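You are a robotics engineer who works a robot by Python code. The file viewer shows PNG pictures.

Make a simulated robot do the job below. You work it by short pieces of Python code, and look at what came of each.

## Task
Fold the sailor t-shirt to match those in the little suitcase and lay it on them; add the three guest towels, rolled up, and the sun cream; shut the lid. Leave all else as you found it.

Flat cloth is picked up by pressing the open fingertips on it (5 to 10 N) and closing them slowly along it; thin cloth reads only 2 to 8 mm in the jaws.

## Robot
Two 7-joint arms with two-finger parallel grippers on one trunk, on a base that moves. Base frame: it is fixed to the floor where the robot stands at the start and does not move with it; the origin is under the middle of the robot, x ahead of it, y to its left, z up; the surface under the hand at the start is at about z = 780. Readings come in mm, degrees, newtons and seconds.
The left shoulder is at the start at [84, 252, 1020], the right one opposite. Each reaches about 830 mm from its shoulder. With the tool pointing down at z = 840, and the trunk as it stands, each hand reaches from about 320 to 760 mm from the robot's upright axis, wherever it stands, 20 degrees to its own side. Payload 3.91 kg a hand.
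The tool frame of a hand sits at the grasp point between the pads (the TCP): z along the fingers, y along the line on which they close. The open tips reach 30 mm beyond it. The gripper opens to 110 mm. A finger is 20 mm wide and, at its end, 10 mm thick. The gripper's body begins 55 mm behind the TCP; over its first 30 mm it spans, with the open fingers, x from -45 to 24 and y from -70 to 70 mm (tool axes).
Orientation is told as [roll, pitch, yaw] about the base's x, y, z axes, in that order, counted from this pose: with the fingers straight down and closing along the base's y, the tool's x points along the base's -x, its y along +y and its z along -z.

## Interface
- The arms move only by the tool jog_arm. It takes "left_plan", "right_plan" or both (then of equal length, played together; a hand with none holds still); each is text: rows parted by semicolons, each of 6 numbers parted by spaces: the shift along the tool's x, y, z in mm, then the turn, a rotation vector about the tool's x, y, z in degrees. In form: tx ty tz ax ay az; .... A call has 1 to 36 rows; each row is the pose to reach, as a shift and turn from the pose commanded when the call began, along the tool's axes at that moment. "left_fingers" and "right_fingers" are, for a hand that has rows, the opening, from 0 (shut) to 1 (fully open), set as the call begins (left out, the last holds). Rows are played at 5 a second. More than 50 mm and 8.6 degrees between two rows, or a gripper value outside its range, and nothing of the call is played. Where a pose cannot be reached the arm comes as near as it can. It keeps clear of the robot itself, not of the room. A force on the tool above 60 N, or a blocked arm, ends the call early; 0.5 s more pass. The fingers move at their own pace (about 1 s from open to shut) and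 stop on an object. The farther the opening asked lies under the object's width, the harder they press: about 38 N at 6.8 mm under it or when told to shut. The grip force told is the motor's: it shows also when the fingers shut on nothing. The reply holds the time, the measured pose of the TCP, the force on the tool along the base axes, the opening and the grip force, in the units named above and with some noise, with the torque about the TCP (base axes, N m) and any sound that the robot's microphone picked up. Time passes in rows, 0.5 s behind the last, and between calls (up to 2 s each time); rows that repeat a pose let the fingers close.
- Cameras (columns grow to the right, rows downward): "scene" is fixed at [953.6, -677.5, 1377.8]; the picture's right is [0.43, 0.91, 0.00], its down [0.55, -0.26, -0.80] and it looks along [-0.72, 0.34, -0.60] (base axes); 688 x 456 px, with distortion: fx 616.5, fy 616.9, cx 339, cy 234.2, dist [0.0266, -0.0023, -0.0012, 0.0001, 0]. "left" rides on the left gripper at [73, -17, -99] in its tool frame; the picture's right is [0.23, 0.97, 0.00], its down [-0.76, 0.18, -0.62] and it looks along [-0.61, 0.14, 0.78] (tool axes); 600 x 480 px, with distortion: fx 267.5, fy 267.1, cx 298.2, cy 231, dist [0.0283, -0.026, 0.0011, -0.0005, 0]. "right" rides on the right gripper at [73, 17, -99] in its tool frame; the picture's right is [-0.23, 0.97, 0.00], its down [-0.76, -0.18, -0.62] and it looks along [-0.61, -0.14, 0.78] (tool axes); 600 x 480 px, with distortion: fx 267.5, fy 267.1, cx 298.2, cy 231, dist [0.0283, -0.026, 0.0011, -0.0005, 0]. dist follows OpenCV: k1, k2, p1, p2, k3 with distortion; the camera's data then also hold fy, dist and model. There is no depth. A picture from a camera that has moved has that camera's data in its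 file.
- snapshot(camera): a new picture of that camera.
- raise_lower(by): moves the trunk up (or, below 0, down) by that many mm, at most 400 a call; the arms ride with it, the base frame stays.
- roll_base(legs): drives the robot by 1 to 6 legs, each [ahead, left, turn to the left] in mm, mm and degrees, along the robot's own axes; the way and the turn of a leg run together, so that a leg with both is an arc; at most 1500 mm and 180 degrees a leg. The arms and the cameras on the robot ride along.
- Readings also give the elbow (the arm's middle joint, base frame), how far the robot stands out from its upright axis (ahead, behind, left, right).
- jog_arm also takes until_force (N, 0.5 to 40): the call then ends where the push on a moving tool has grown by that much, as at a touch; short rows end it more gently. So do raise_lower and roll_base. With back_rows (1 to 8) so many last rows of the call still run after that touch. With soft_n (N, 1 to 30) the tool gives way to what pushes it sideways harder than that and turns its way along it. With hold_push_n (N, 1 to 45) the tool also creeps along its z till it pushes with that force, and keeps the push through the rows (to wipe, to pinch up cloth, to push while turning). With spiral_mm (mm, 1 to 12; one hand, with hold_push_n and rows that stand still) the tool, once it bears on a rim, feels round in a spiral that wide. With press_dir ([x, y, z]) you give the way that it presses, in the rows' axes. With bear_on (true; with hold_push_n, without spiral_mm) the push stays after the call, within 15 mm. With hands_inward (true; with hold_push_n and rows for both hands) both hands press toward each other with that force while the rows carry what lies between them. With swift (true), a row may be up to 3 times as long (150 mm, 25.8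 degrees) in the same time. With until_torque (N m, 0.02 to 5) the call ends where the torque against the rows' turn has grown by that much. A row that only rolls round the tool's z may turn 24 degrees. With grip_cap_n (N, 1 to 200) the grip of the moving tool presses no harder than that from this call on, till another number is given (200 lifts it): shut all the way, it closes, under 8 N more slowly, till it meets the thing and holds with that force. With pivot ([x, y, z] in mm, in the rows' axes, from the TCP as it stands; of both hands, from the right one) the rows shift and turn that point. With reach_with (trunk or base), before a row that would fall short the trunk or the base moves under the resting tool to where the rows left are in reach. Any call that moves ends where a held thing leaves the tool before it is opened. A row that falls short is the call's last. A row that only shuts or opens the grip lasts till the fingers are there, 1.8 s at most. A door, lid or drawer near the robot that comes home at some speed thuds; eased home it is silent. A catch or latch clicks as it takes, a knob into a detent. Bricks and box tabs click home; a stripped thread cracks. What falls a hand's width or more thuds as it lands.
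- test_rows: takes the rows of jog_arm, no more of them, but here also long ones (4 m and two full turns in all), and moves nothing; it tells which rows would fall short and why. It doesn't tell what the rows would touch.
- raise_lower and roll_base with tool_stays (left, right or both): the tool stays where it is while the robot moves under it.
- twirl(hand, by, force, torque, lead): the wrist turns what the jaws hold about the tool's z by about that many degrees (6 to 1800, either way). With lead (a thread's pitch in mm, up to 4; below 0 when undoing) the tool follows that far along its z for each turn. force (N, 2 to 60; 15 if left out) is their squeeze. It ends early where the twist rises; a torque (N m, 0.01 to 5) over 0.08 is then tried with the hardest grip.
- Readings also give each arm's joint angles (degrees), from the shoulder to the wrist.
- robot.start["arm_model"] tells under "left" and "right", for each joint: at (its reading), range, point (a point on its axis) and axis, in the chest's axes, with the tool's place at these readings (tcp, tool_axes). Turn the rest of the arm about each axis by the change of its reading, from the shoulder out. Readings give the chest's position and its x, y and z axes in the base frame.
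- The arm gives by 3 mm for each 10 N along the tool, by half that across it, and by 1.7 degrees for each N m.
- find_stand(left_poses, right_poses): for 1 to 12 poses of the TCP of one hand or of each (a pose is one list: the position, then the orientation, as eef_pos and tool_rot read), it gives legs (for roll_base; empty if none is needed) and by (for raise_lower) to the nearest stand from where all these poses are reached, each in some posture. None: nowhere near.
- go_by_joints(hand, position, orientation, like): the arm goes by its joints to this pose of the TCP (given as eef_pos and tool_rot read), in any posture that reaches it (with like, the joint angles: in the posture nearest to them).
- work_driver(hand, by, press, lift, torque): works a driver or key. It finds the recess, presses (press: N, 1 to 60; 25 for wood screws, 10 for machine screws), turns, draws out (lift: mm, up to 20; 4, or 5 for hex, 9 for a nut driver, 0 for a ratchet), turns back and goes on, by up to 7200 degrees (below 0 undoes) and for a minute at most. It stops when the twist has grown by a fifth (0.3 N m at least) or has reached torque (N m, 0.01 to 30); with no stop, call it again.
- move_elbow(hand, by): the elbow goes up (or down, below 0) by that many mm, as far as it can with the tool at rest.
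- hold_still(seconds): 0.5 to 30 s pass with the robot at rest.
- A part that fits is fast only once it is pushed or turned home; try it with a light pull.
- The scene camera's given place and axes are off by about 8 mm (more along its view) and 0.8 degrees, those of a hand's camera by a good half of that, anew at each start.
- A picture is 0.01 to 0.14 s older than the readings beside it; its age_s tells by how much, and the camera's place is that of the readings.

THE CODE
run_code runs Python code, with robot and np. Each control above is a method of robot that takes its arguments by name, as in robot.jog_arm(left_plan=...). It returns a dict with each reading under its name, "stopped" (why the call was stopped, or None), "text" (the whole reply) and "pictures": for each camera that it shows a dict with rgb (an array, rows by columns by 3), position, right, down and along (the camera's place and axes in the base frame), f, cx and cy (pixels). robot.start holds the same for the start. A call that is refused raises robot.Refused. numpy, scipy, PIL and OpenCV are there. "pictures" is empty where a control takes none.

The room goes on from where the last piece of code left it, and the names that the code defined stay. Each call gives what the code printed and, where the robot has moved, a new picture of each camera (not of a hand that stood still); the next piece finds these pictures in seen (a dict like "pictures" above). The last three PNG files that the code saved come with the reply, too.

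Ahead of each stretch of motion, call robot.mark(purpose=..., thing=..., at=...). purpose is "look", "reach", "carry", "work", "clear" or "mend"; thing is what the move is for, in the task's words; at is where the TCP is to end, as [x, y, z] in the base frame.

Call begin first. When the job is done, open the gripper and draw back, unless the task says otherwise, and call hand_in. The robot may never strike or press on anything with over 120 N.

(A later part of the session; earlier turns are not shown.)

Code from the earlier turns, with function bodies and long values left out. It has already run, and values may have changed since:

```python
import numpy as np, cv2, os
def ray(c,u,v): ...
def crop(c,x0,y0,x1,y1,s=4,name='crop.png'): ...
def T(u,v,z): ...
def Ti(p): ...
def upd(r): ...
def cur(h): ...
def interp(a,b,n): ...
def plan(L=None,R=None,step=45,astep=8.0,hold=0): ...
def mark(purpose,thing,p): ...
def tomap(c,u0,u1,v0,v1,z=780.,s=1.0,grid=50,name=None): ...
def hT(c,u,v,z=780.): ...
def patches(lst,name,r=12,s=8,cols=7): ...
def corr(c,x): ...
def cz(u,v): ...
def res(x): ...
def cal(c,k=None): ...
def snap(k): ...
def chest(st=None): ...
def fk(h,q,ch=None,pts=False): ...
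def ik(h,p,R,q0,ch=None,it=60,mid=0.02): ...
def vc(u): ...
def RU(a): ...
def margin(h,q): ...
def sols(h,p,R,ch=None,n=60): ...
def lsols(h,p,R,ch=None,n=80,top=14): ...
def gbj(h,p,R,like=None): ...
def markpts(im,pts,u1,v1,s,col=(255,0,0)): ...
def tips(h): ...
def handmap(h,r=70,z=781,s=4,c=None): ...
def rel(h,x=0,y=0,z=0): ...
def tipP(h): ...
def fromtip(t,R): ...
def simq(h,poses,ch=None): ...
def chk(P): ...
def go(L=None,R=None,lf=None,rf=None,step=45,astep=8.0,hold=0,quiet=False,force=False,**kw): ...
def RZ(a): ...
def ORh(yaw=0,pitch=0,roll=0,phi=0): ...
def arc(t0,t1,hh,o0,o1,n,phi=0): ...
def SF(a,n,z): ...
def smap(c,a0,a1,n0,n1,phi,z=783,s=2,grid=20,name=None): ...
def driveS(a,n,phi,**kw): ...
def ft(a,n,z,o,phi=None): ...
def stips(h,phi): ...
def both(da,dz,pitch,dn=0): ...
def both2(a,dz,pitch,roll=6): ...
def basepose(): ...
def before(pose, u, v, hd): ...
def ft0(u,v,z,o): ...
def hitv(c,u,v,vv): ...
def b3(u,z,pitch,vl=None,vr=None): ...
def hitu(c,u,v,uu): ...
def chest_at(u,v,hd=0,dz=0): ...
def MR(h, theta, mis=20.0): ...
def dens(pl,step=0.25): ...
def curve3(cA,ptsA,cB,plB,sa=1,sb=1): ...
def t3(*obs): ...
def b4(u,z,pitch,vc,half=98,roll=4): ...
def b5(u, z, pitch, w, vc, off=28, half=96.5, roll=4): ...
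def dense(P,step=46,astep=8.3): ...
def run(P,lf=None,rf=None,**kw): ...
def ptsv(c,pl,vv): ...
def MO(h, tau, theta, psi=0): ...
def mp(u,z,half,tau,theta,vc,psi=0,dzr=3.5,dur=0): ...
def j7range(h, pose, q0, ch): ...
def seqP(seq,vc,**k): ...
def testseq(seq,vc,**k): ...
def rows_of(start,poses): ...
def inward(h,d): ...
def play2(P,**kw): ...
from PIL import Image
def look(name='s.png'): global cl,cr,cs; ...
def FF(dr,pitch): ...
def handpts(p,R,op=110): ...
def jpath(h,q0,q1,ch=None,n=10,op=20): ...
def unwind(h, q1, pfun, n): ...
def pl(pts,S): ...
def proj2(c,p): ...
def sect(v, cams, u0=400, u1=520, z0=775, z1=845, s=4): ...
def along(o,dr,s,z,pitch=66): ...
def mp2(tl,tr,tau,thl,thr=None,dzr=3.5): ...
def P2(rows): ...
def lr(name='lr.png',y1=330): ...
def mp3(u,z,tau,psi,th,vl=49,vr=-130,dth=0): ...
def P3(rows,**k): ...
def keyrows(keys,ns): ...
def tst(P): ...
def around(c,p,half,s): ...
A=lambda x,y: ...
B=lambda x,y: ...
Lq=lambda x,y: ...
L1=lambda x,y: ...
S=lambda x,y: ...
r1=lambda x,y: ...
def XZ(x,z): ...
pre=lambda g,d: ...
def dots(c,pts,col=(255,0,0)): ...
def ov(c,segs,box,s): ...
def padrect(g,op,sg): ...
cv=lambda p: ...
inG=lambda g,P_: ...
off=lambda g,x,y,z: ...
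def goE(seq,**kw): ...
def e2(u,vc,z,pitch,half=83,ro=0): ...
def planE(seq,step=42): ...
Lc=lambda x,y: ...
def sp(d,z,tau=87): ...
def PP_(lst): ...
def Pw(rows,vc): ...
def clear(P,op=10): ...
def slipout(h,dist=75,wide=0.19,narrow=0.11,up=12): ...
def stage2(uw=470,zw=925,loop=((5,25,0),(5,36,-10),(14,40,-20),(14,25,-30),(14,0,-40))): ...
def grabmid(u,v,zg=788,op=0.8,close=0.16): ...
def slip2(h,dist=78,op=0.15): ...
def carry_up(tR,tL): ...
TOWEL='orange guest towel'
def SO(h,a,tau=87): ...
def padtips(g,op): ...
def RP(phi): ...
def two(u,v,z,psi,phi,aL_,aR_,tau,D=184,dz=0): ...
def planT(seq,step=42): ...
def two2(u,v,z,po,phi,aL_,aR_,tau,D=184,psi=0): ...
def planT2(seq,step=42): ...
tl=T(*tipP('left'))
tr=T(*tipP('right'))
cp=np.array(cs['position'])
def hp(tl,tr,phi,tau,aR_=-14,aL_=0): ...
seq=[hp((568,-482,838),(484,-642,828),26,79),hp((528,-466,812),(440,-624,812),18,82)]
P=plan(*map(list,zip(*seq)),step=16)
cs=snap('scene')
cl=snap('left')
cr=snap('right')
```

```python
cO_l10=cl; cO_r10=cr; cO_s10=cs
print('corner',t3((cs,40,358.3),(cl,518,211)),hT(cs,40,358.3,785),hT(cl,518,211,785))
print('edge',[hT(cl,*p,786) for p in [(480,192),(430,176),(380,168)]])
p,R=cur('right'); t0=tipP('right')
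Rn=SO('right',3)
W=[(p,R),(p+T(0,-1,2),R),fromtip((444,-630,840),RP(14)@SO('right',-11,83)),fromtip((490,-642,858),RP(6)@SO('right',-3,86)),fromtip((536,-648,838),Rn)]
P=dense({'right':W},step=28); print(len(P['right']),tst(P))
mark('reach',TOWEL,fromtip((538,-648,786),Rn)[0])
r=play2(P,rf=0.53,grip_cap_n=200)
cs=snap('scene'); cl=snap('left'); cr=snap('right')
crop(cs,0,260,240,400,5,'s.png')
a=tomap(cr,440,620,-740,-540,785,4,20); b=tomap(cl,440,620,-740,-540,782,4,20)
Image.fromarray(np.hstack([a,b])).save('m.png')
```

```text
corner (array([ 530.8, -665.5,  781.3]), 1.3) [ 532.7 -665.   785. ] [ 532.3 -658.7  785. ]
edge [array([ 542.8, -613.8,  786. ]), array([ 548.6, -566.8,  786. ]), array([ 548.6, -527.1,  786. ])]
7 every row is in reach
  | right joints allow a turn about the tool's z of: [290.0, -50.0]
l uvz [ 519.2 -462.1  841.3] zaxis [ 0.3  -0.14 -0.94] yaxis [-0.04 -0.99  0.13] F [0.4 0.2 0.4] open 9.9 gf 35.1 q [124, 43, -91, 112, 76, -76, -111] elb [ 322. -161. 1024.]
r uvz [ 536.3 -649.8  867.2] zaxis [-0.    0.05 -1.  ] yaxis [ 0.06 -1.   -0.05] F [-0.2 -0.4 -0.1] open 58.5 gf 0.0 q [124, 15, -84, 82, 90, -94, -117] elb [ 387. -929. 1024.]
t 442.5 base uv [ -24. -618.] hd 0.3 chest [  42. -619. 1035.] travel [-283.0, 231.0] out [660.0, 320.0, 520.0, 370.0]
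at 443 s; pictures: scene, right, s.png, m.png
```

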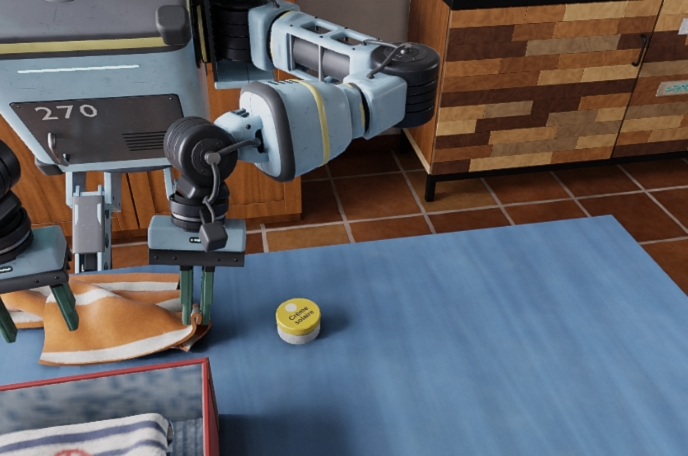

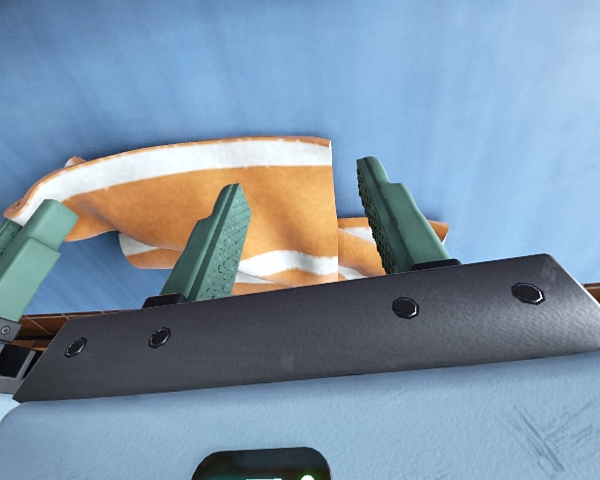

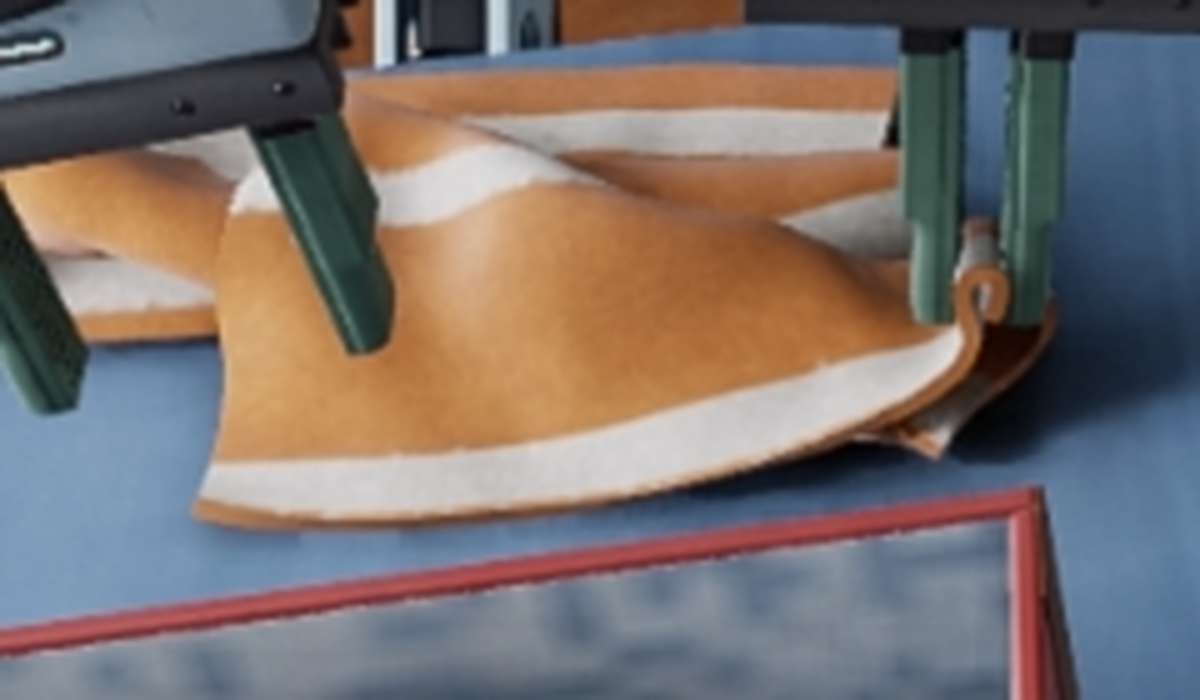

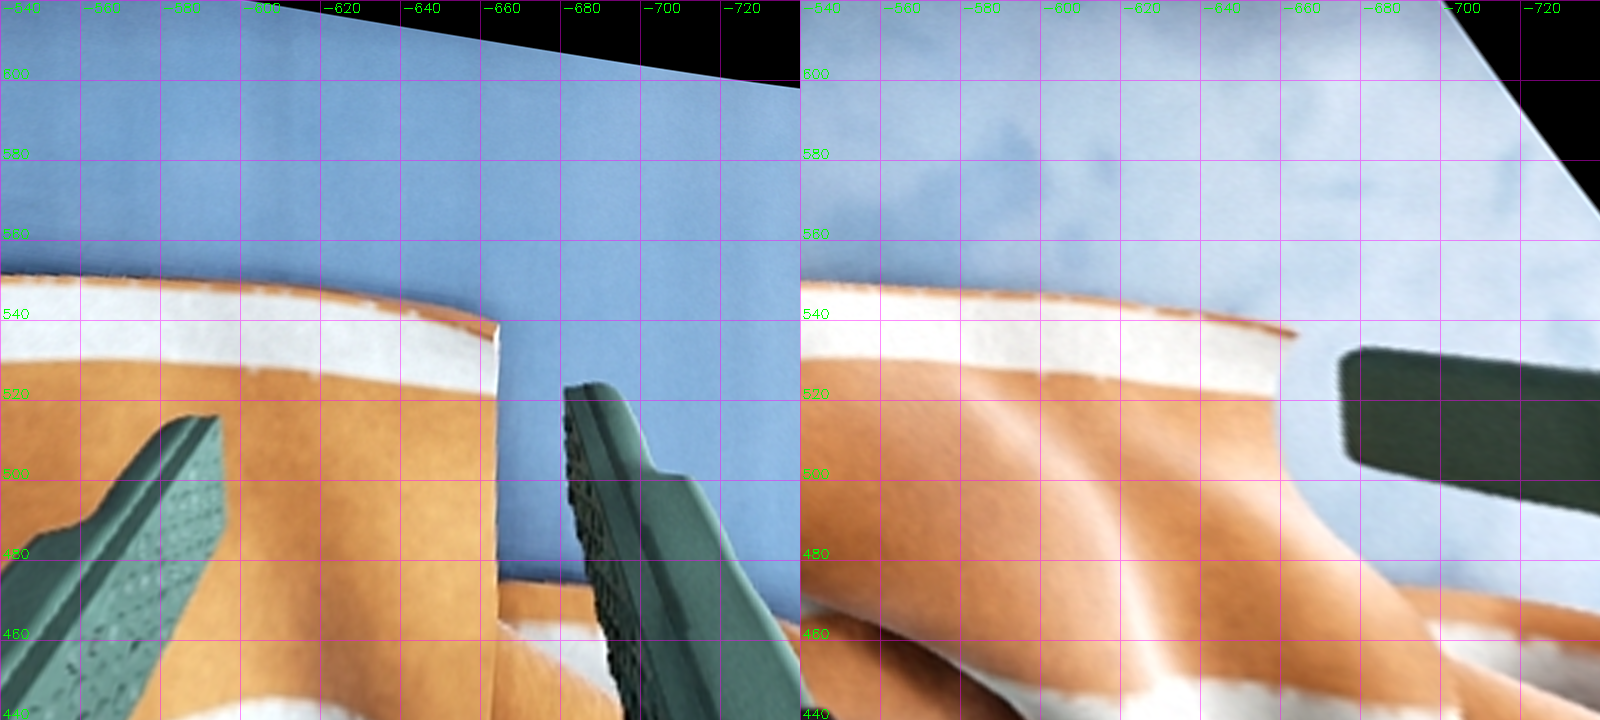

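```python
RB=SO('right',-4); tB=np.array([529.5,-644])
W=[fromtip((*tB,z),RB) for z in (815,798,787)]
r=play2({'right':W},quiet=True)
r=play2({'right':[W[-1]]*3},hold_push_n=7,quiet=True)
print(tipP('right')); c1=snap('right')
R0_=cur('right')
r=play2({'right':[(R0_[0]+T(0.07*d,d,0),R0_[1]) for d in (3,9,15,21,25,25,25)]},rf=0,hold_push_n=7,grip_cap_n=35)
cs=snap('scene'); cl=snap('left'); cr=snap('right'); print(tipP('right'),tipP('left'))
Image.fromarray(np.hstack([c1['rgb'][80:320,120:440],cr['rgb'][80:320,120:440]])).resize((1600,600),Image.LANCZOS).save('a.png')
crop(cs,0,260,240,400,5,'s.png')
```

```text
| right joints allow a turn about the tool's z of: [280.0, -60.0]
  | right joints allow a turn about the tool's z of: [280.0, -60.0]
[ 529.36670227 -643.36304888  783.5468227 ]
  | right joints allow a turn about the tool's z of: [280.0, -60.0]
l uvz [ 518.9 -462.   841.4] zaxis [ 0.3  -0.14 -0.94] yaxis [-0.04 -0.99  0.13] F [0.4 0.3 0.2] open 9.9 gf 34.9 q [124, 43, -91, 112, 76, -76, -111] elb [ 322. -161. 1024.]
r uvz [ 531.3 -620.5  814.2] zaxis [ 0.01  0.05 -1.  ] yaxis [-0.07 -1.   -0.05] F [-0.9 -1.7  6. ] open 4.8 gf 37.8 q [120, 11, -87, 80, 86, -89, -107] elb [ 389. -905.  998.]
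t 446.4 base uv [ -24. -618.] hd 0.3 chest [  42. -619. 1035.] travel [-283.0, 231.0] out [650.0, 320.0, 520.0, 350.0]
[ 531.42334296 -618.88735877  784.24394552] [ 528.04301956 -466.07385501  813.11629698]
at 446 s; pictures: scene, right, a.png, s.png
```

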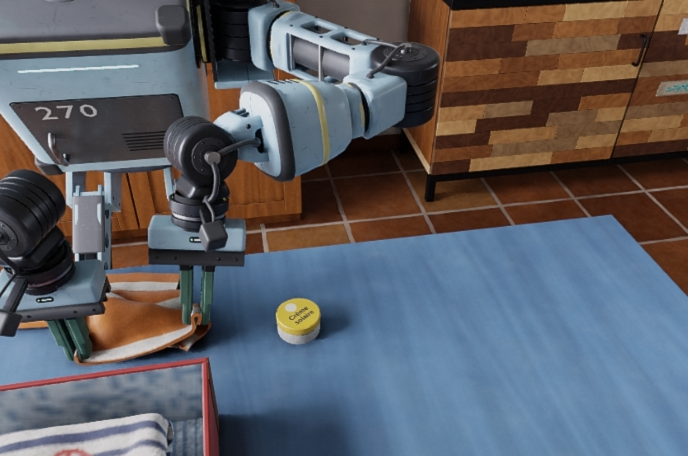

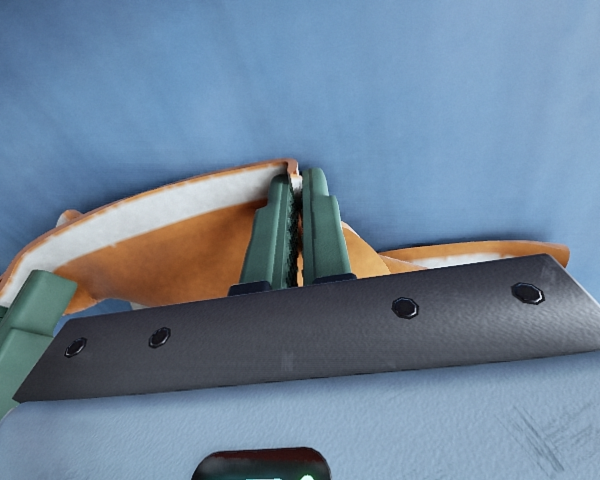

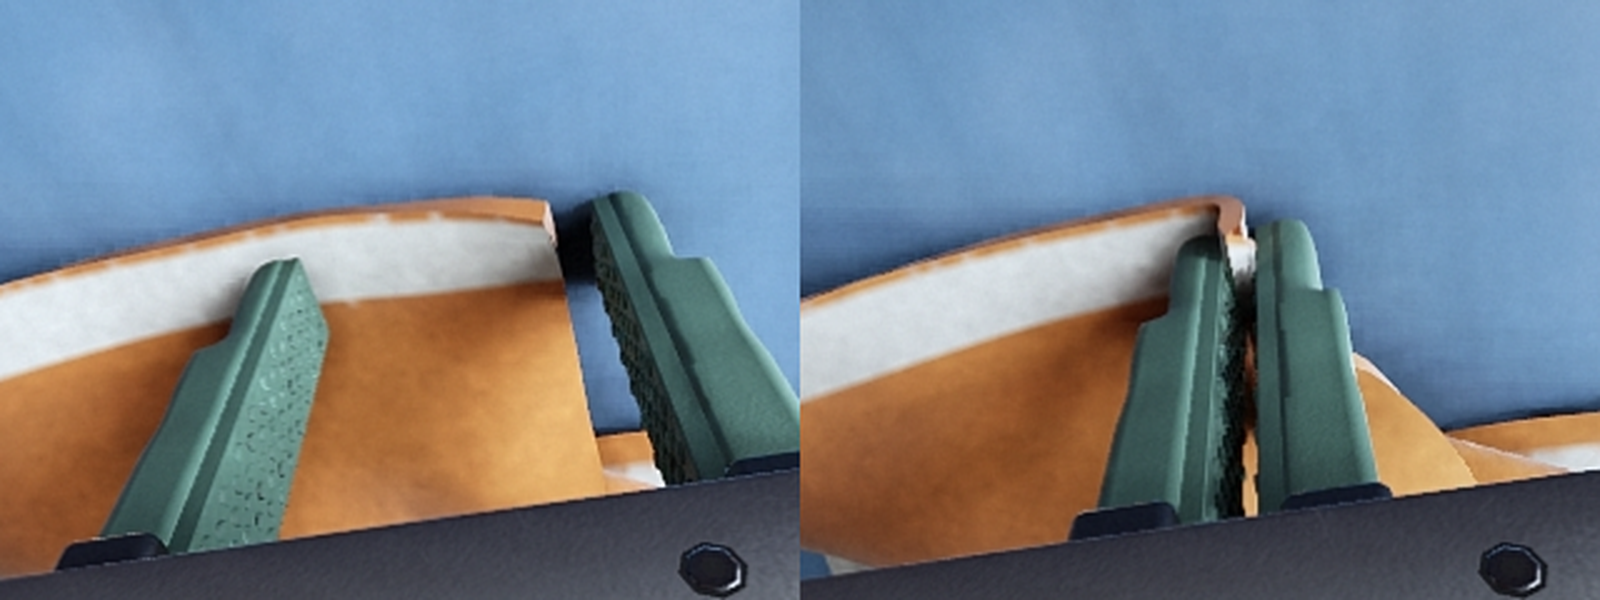

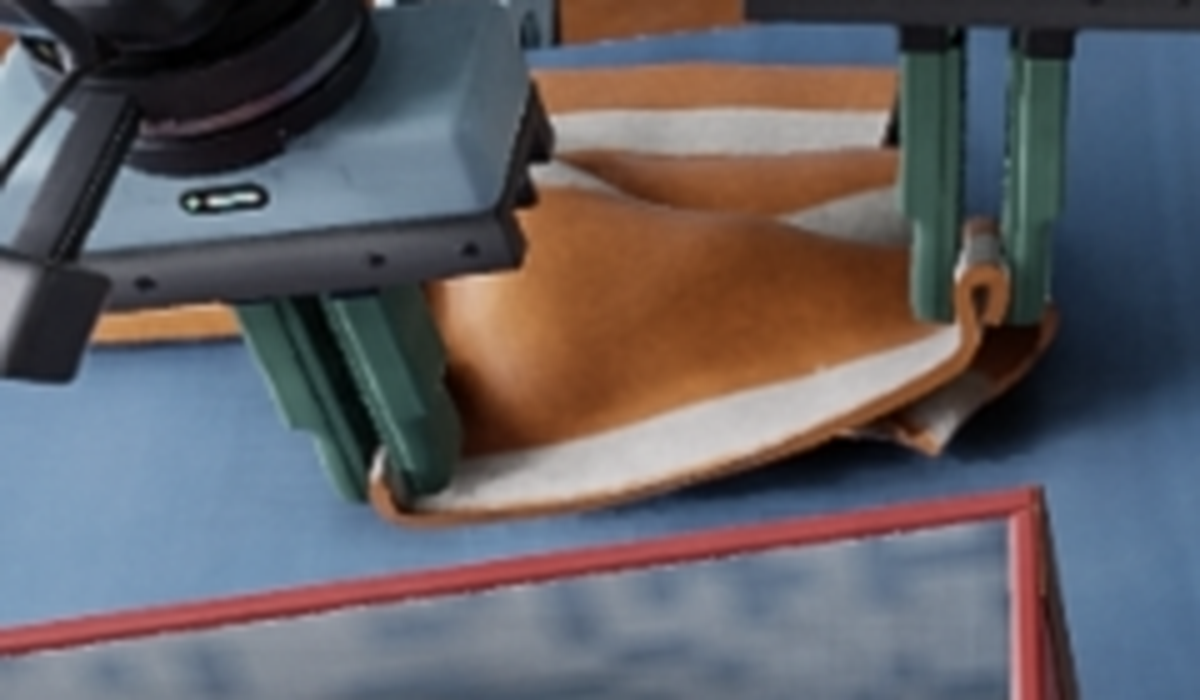

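```python
crop(cl,270,140,600,290,4.4,'a.png'); crop(cr,0,140,330,300,4.4,'b.png')
S=[np.array(p)/5+(0,260) for p in [(378,452),(375,490),(400,518),(450,522),(520,518),(600,507),(700,484),(800,450),(880,412),(940,372),(968,340),(968,300)]]
pts=curve3(cr,[(295,172),(293,160),(270,161),(230,168),(180,179),(130,195),(90,212),(50,233),(20,255),(2,277)],cs,S)
print(pts); print(np.linalg.norm(np.diff(pts[:,:3],axis=0),axis=1).cumsum())
```

```text
[[ 5.272e+02 -6.116e+02  7.566e+02  0.000e+00]
 [ 5.438e+02 -6.173e+02  7.783e+02  0.000e+00]
 [ 5.458e+02 -6.052e+02  7.768e+02  0.000e+00]
 [ 5.479e+02 -5.832e+02  7.775e+02  0.000e+00]
 [ 5.512e+02 -5.571e+02  7.831e+02  1.000e-01]
 [ 5.524e+02 -5.304e+02  7.902e+02  1.000e-01]
 [ 5.519e+02 -5.093e+02  7.977e+02  0.000e+00]
 [ 5.504e+02 -4.893e+02  8.076e+02  1.000e-01]
 [ 5.476e+02 -4.754e+02  8.178e+02  1.000e-01]
 [ 5.444e+02 -4.720e+02  8.292e+02  0.000e+00]]
[ 27.90949659  40.26506214  62.37614533  89.27335708 116.9272899
 139.3261738  161.69266659 179.15949229 191.47858317]
at 446 s; pictures: a.png, b.png
```

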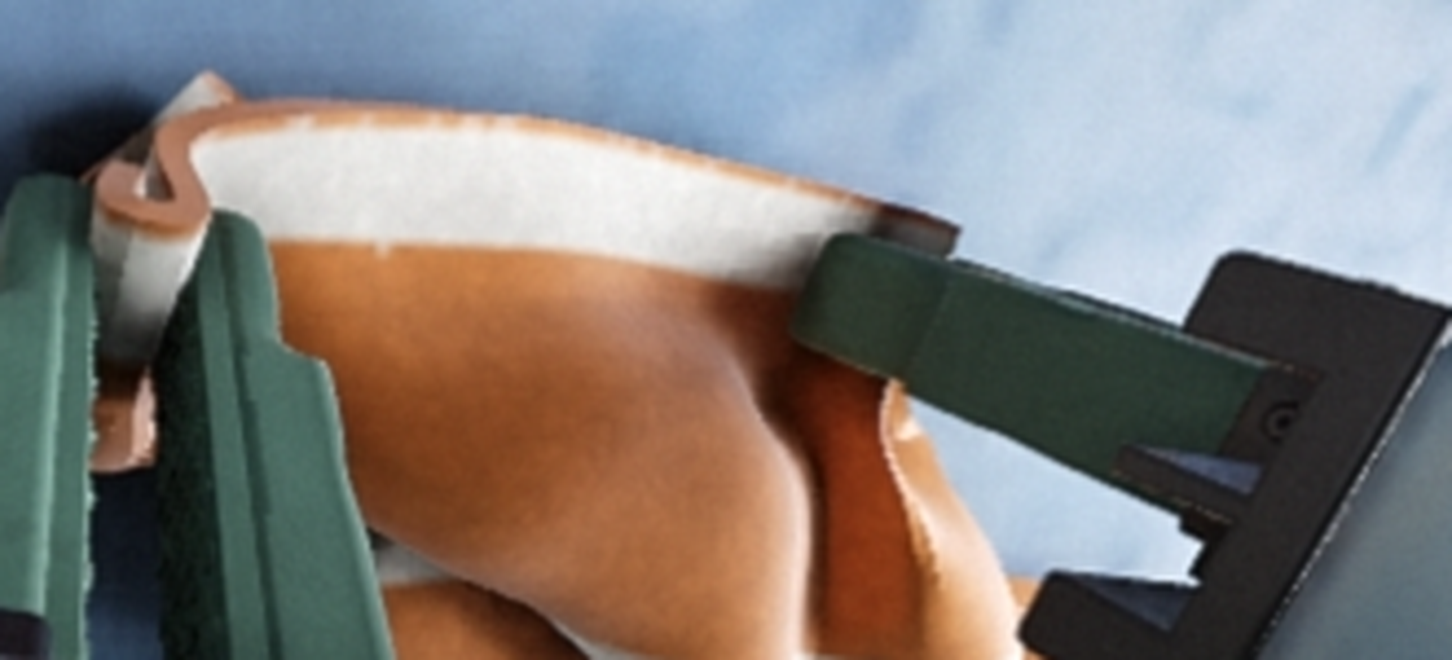

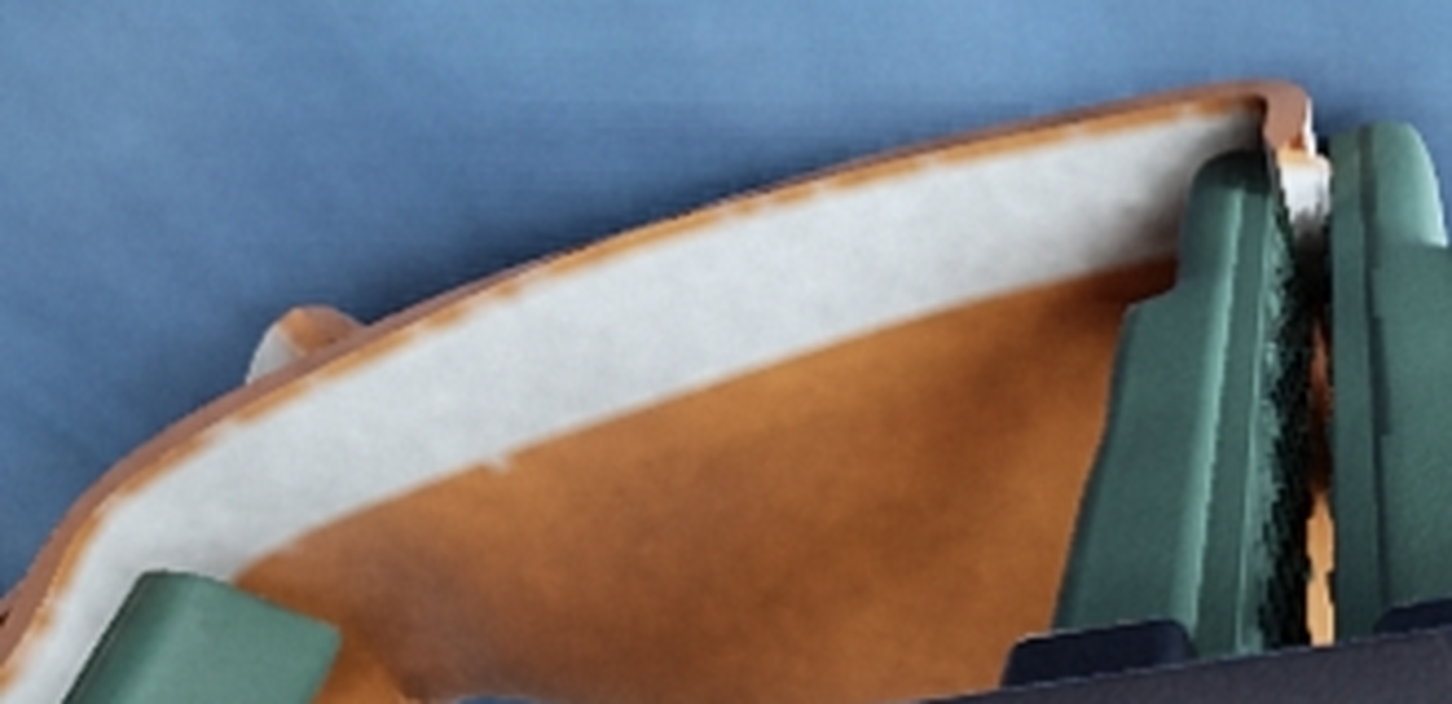

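```python
VC=-606.; HS=78.
def Pw2(rows): return PP_([(fromtip((u,vc+h,z),MO('left',tau,th)),fromtip((u,vc-h,z+3.5),MO('right',tau,th))) for u,z,h,tau,th,vc in rows])
k0_=(530,822,77,78,186,-545)
keys=[k0_,(528,885,77.5,55,180,-565),(520,980,HS,20,168,-596),(515,1080,HS,10,110,VC),(520,1105,HS,10,40,VC),(560,1045,HS,10,-153,VC)]
rows=keyrows(keys,[3,4,5,6,16])
Pa=Pw2(rows); a0,b0=Pw2([k0_])['left'][0],Pw2([k0_])['right'][0]
Pa={'left':interp(cur('left'),a0,2)+Pa['left'],'right':interp(cur('right'),b0,2)+Pa['right']}
print(len(Pa['left']),tst(Pa)); clear(Pa)
mark('work',TOWEL,T(560,VC,1045))
r=play2({h:Pa[h][:14] for h in Pa},swift=True,lf=0,rf=0)
cs=snap('scene'); cl=snap('left'); cr=snap('right'); lr(); crop(cs,0,60,280,400,3,'s.png')
```

```text
36 every row is in reach
left low [813, 819, 838, 857, 876, 898, 920, 933, 940, 956, 975, 997, 1011, 1019, 1019, 1022, 1029, 1040, 1049, 1052, 1044, 1039, 1038, 1030, 1021, 1015, 1013, 1015, 1020, 1027, 1031, 1014, 1000, 989, 982, 978] over case ['-', '-', '-', '-', '-', '-', '-', '-', '-', '-', '-', '-', '-', '-', '-', '-', '-', '-', '-', '-', '-', '-', '-', '-', '-', '-', '-', '-', '-', '-', '-', '-', 1061, '-', 1093, 1073]
right low [803, 822, 841, 860, 880, 902, 923, 937, 944, 960, 979, 1001, 1014, 1023, 1022, 1026, 1033, 1043, 1052, 1055, 1048, 1043, 1042, 1034, 1024, 1019, 1017, 1018, 1023, 1031, 1035, 1018, 1004, 993, 986, 982] over case ['-', '-', '-', '-', '-', '-', '-', '-', '-', '-', '-', '-', '-', '-', '-', '-', '-', '-', '-', '-', '-', '-', '-', '-', '-', '-', '-', '-', '-', '-', '-', '-', 1064, '-', 1097, 1077]
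  | left joints allow a turn about the tool's z of: [120.0, -260.0]
  | right joints allow a turn about the tool's z of: [250.0, -120.0]
l uvz [ 515.4 -497.7 1085. ] zaxis [ 0.01 -0.99 -0.17] yaxis [ 0.94 -0.05  0.34] F [1.  1.1 0.8] open 10.2 gf 34.9 q [116, 50, -61, 97, 145, -54, -73] elb [ 293. -130. 1001.]
r uvz [ 515.6 -711.9 1085.1] zaxis [-0.01  0.98 -0.17] yaxis [-0.94 -0.06 -0.33] F [-0.  -0.3  0. ] open 4.8 gf 37.2 q [111, 44, -54, 97, 136, -55, -66] elb [  312. -1084.   981.]
t 449.6 base uv [ -24. -618.] hd 0.3 chest [  42. -619. 1035.] travel [-283.0, 231.0] out [600.0, 320.0, 570.0, 540.0]
at 450 s; pictures: scene, right, left, lr.png, s.png
```

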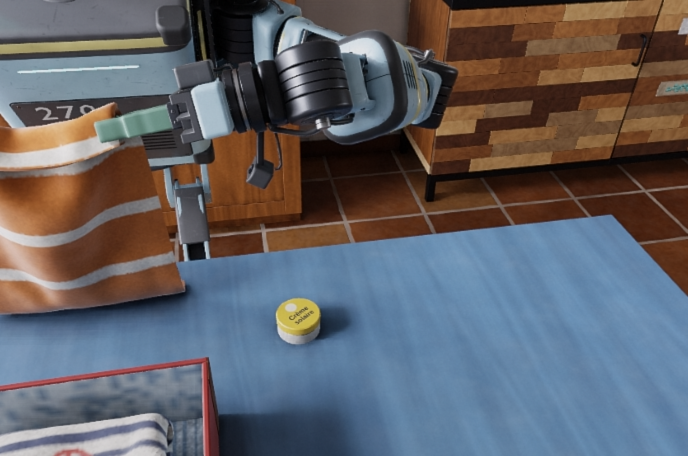

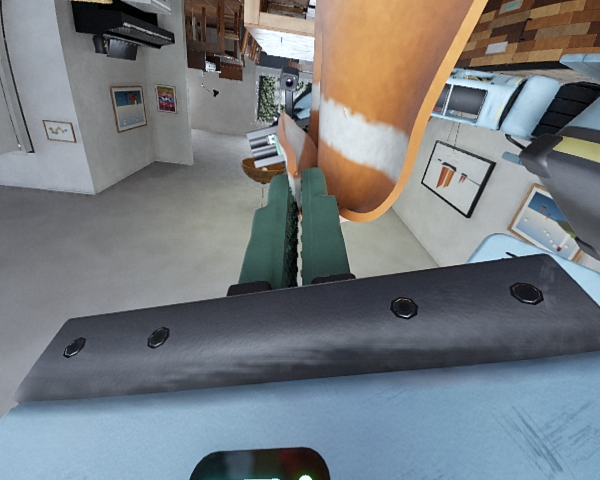

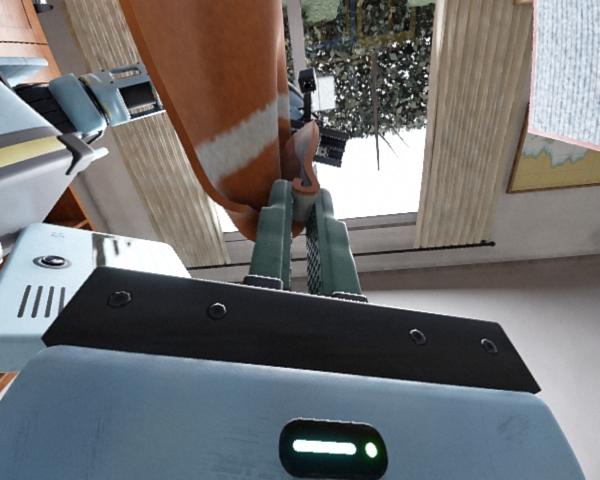

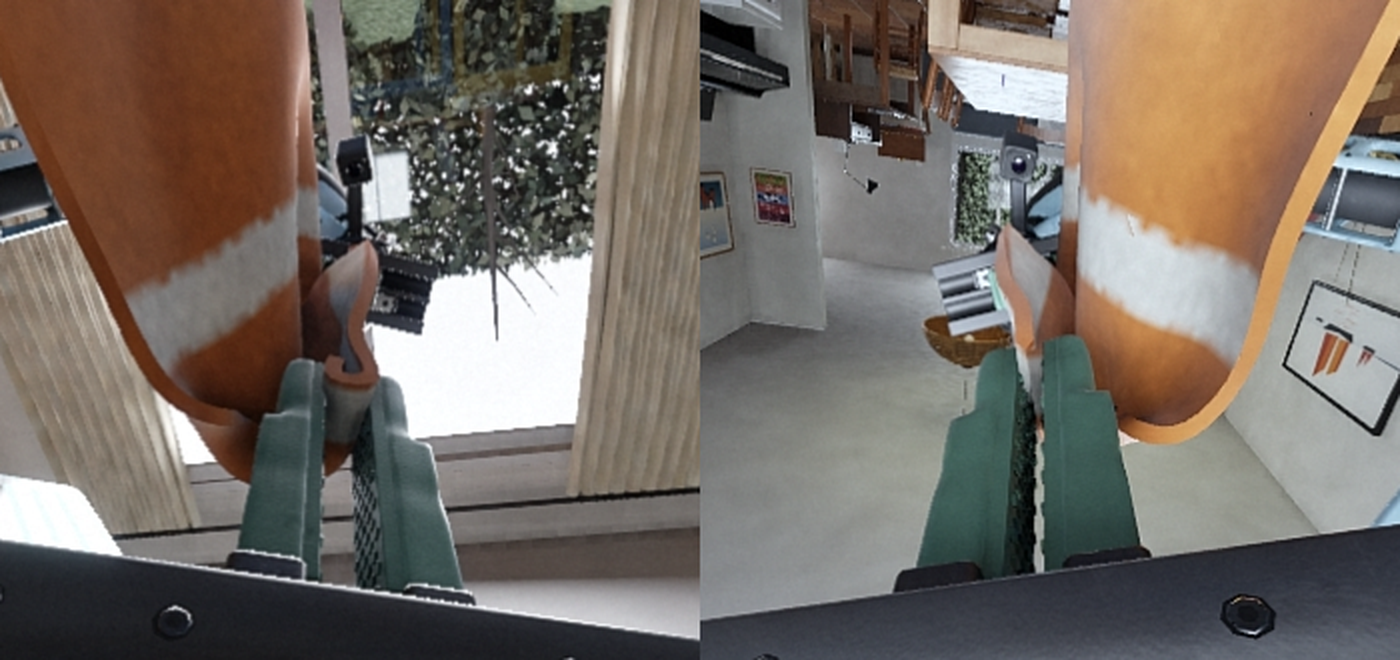

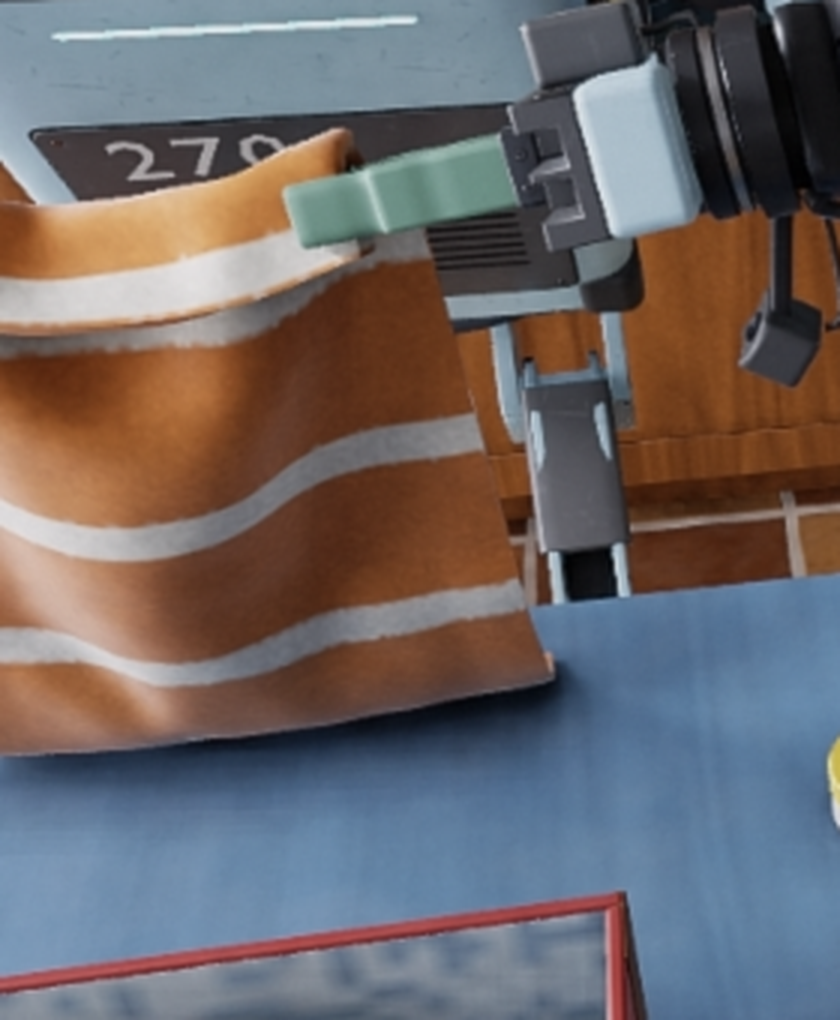

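```python
HS=79.
keys=[(515,1080,78,10,110,VC),(520,1105,HS,10,40,VC),(560,1045,HS,10,-153,VC)]
P=Pw2(keyrows(keys,[6,16]))
r=play2(P,swift=True)
cs=snap('scene'); cl=snap('left'); cr=snap('right'); lr(); crop(cs,0,80,280,400,3,'s.png')
```

```text
| left joints allow a turn about the tool's z of: [360.0, 0.0]
  | right joints allow a turn about the tool's z of: [0.0, -360.0]
l uvz [ 560.2 -497.3 1049.9] zaxis [-0.   -0.98 -0.18] yaxis [-0.46 -0.15  0.88] F [1.4 1.  0.9] open 5.4 gf 37.4 q [125, 47, -81, 86, 160, -55, 172] elb [ 307. -143. 1032.]
r uvz [ 559.  -715.6 1054.1] zaxis [ 0.    0.98 -0.18] yaxis [ 0.46 -0.16 -0.87] F [-0.4 -0.1  0.2] open 4.4 gf 38.1 q [128, 45, -84, 87, 161, -51, 173] elb [  315. -1085.  1042.]
t 455.5 base uv [ -24. -618.] hd 0.3 chest [  42. -619. 1035.] travel [-283.0, 231.0] out [680.0, 320.0, 550.0, 540.0]
at 456 s; pictures: scene, right, left, lr.png, s.png
```

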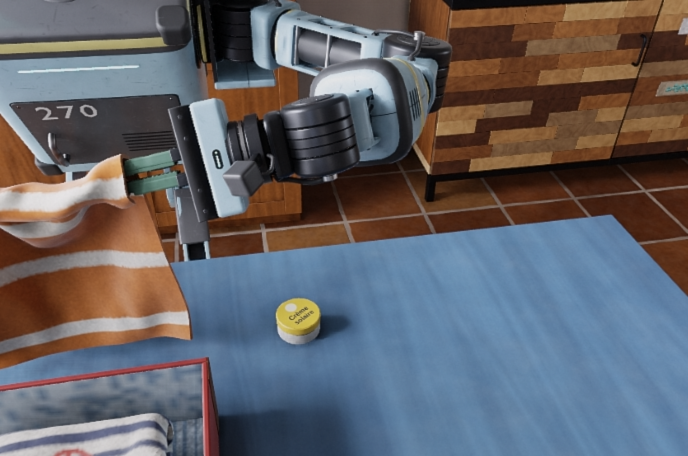

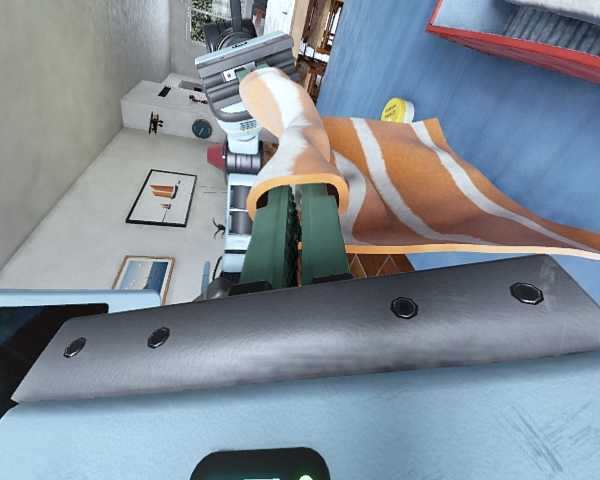

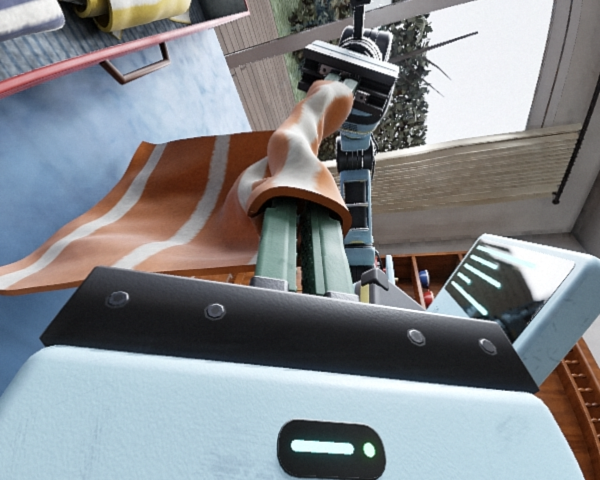

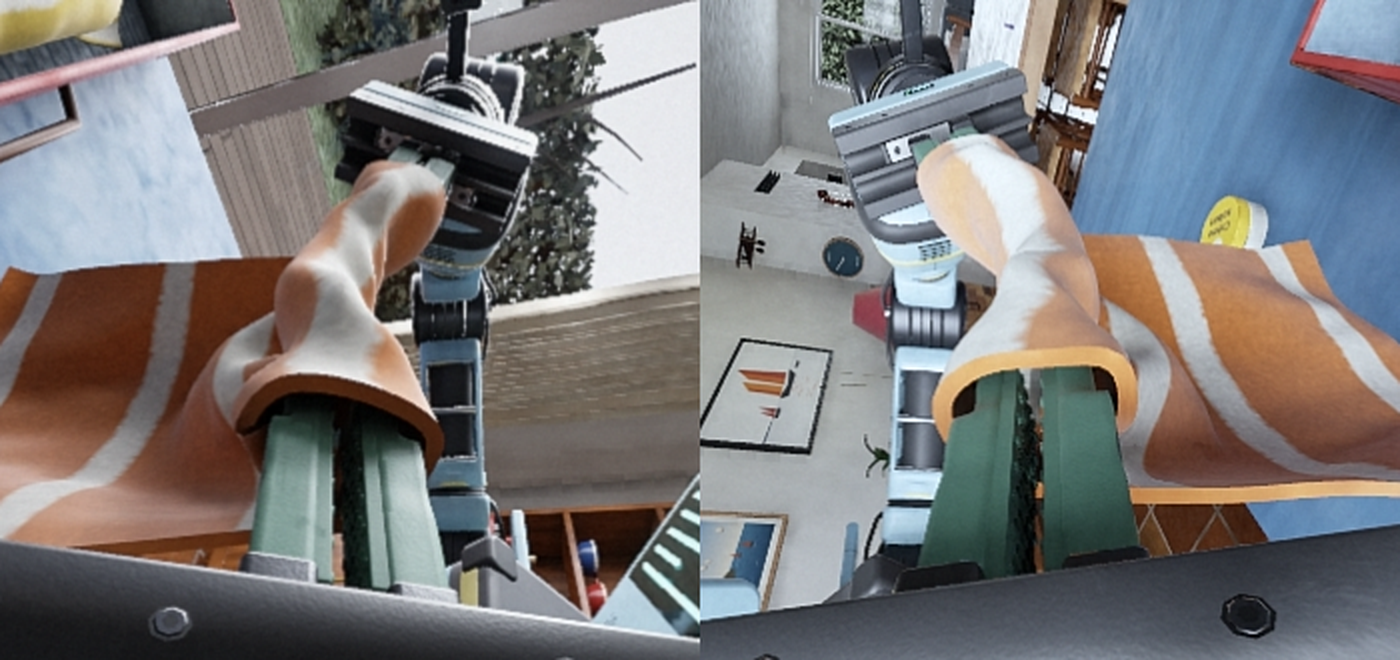

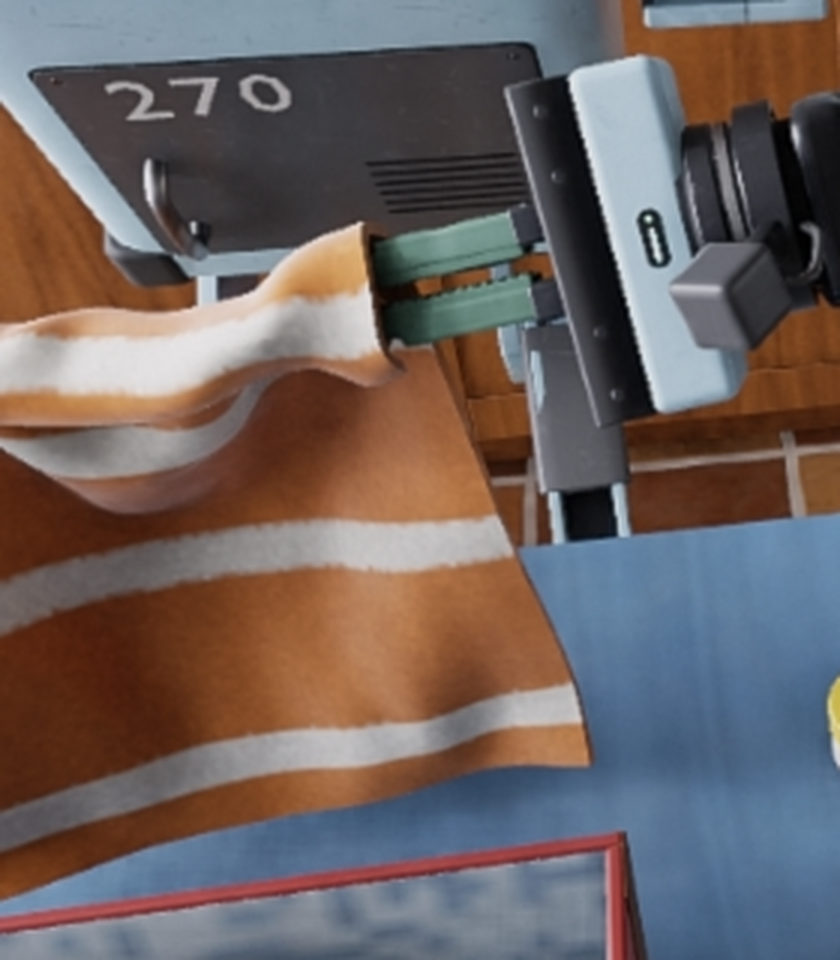

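```python
rows=[(u,z,HS,tau,th,0) for u,z,tau,th in [(595,1035,10,-153),(620,1018,11,-153),(606,990,13,-153),(572,960,16,-154),(538,926,20,-155),(506,892,24,-156),(478,858,29,-157),(458,828,33,-158),(446,810,36,-158),(440,802,37,-158)]]
P=Pw(rows,VC); print(tst(P)); clear(P)
mark('work',TOWEL,T(440,VC,820))
r=play2(P)
cs=snap('scene'); cl=snap('left'); cr=snap('right'); lr(); crop(cs,0,180,280,400,4,'s.png')
```

```text
every row is in reach
left low [968, 953, 928, 904, 878, 851, 827, 806, 794, 788] over case [999, 983, 958, 1000, '-', '-', '-', '-', '-', '-']
right low [972, 956, 932, 907, 881, 855, 831, 809, 797, 791] over case [1002, 987, 962, 1003, '-', '-', '-', '-', '-', '-']
  | left joints allow a turn about the tool's z of: [360.0, -10.0]
  | right joints allow a turn about the tool's z of: [10.0, -360.0]
l uvz [ 439.3 -502.7  820.2] zaxis [-0.  -0.8 -0.6] yaxis [-0.38 -0.55  0.74] F [1.1 1.  0.6] open 5.4 gf 38.2 q [141, 51, -127, 116, 149, -26, 173] elb [ 283. -122. 1070.]
r uvz [ 439.3 -708.5  824. ] zaxis [-0.   0.8 -0.6] yaxis [ 0.37 -0.55 -0.75] F [-0.1  0.2 -0.1] open 4.1 gf 38.3 q [142, 46, -129, 116, 153, -23, 173] elb [  299. -1095.  1082.]
t 460.5 base uv [ -24. -618.] hd 0.3 chest [  42. -619. 1035.] travel [-283.0, 231.0] out [560.0, 320.0, 570.0, 550.0]
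at 460 s; pictures: scene, right, left, lr.png, s.png
```

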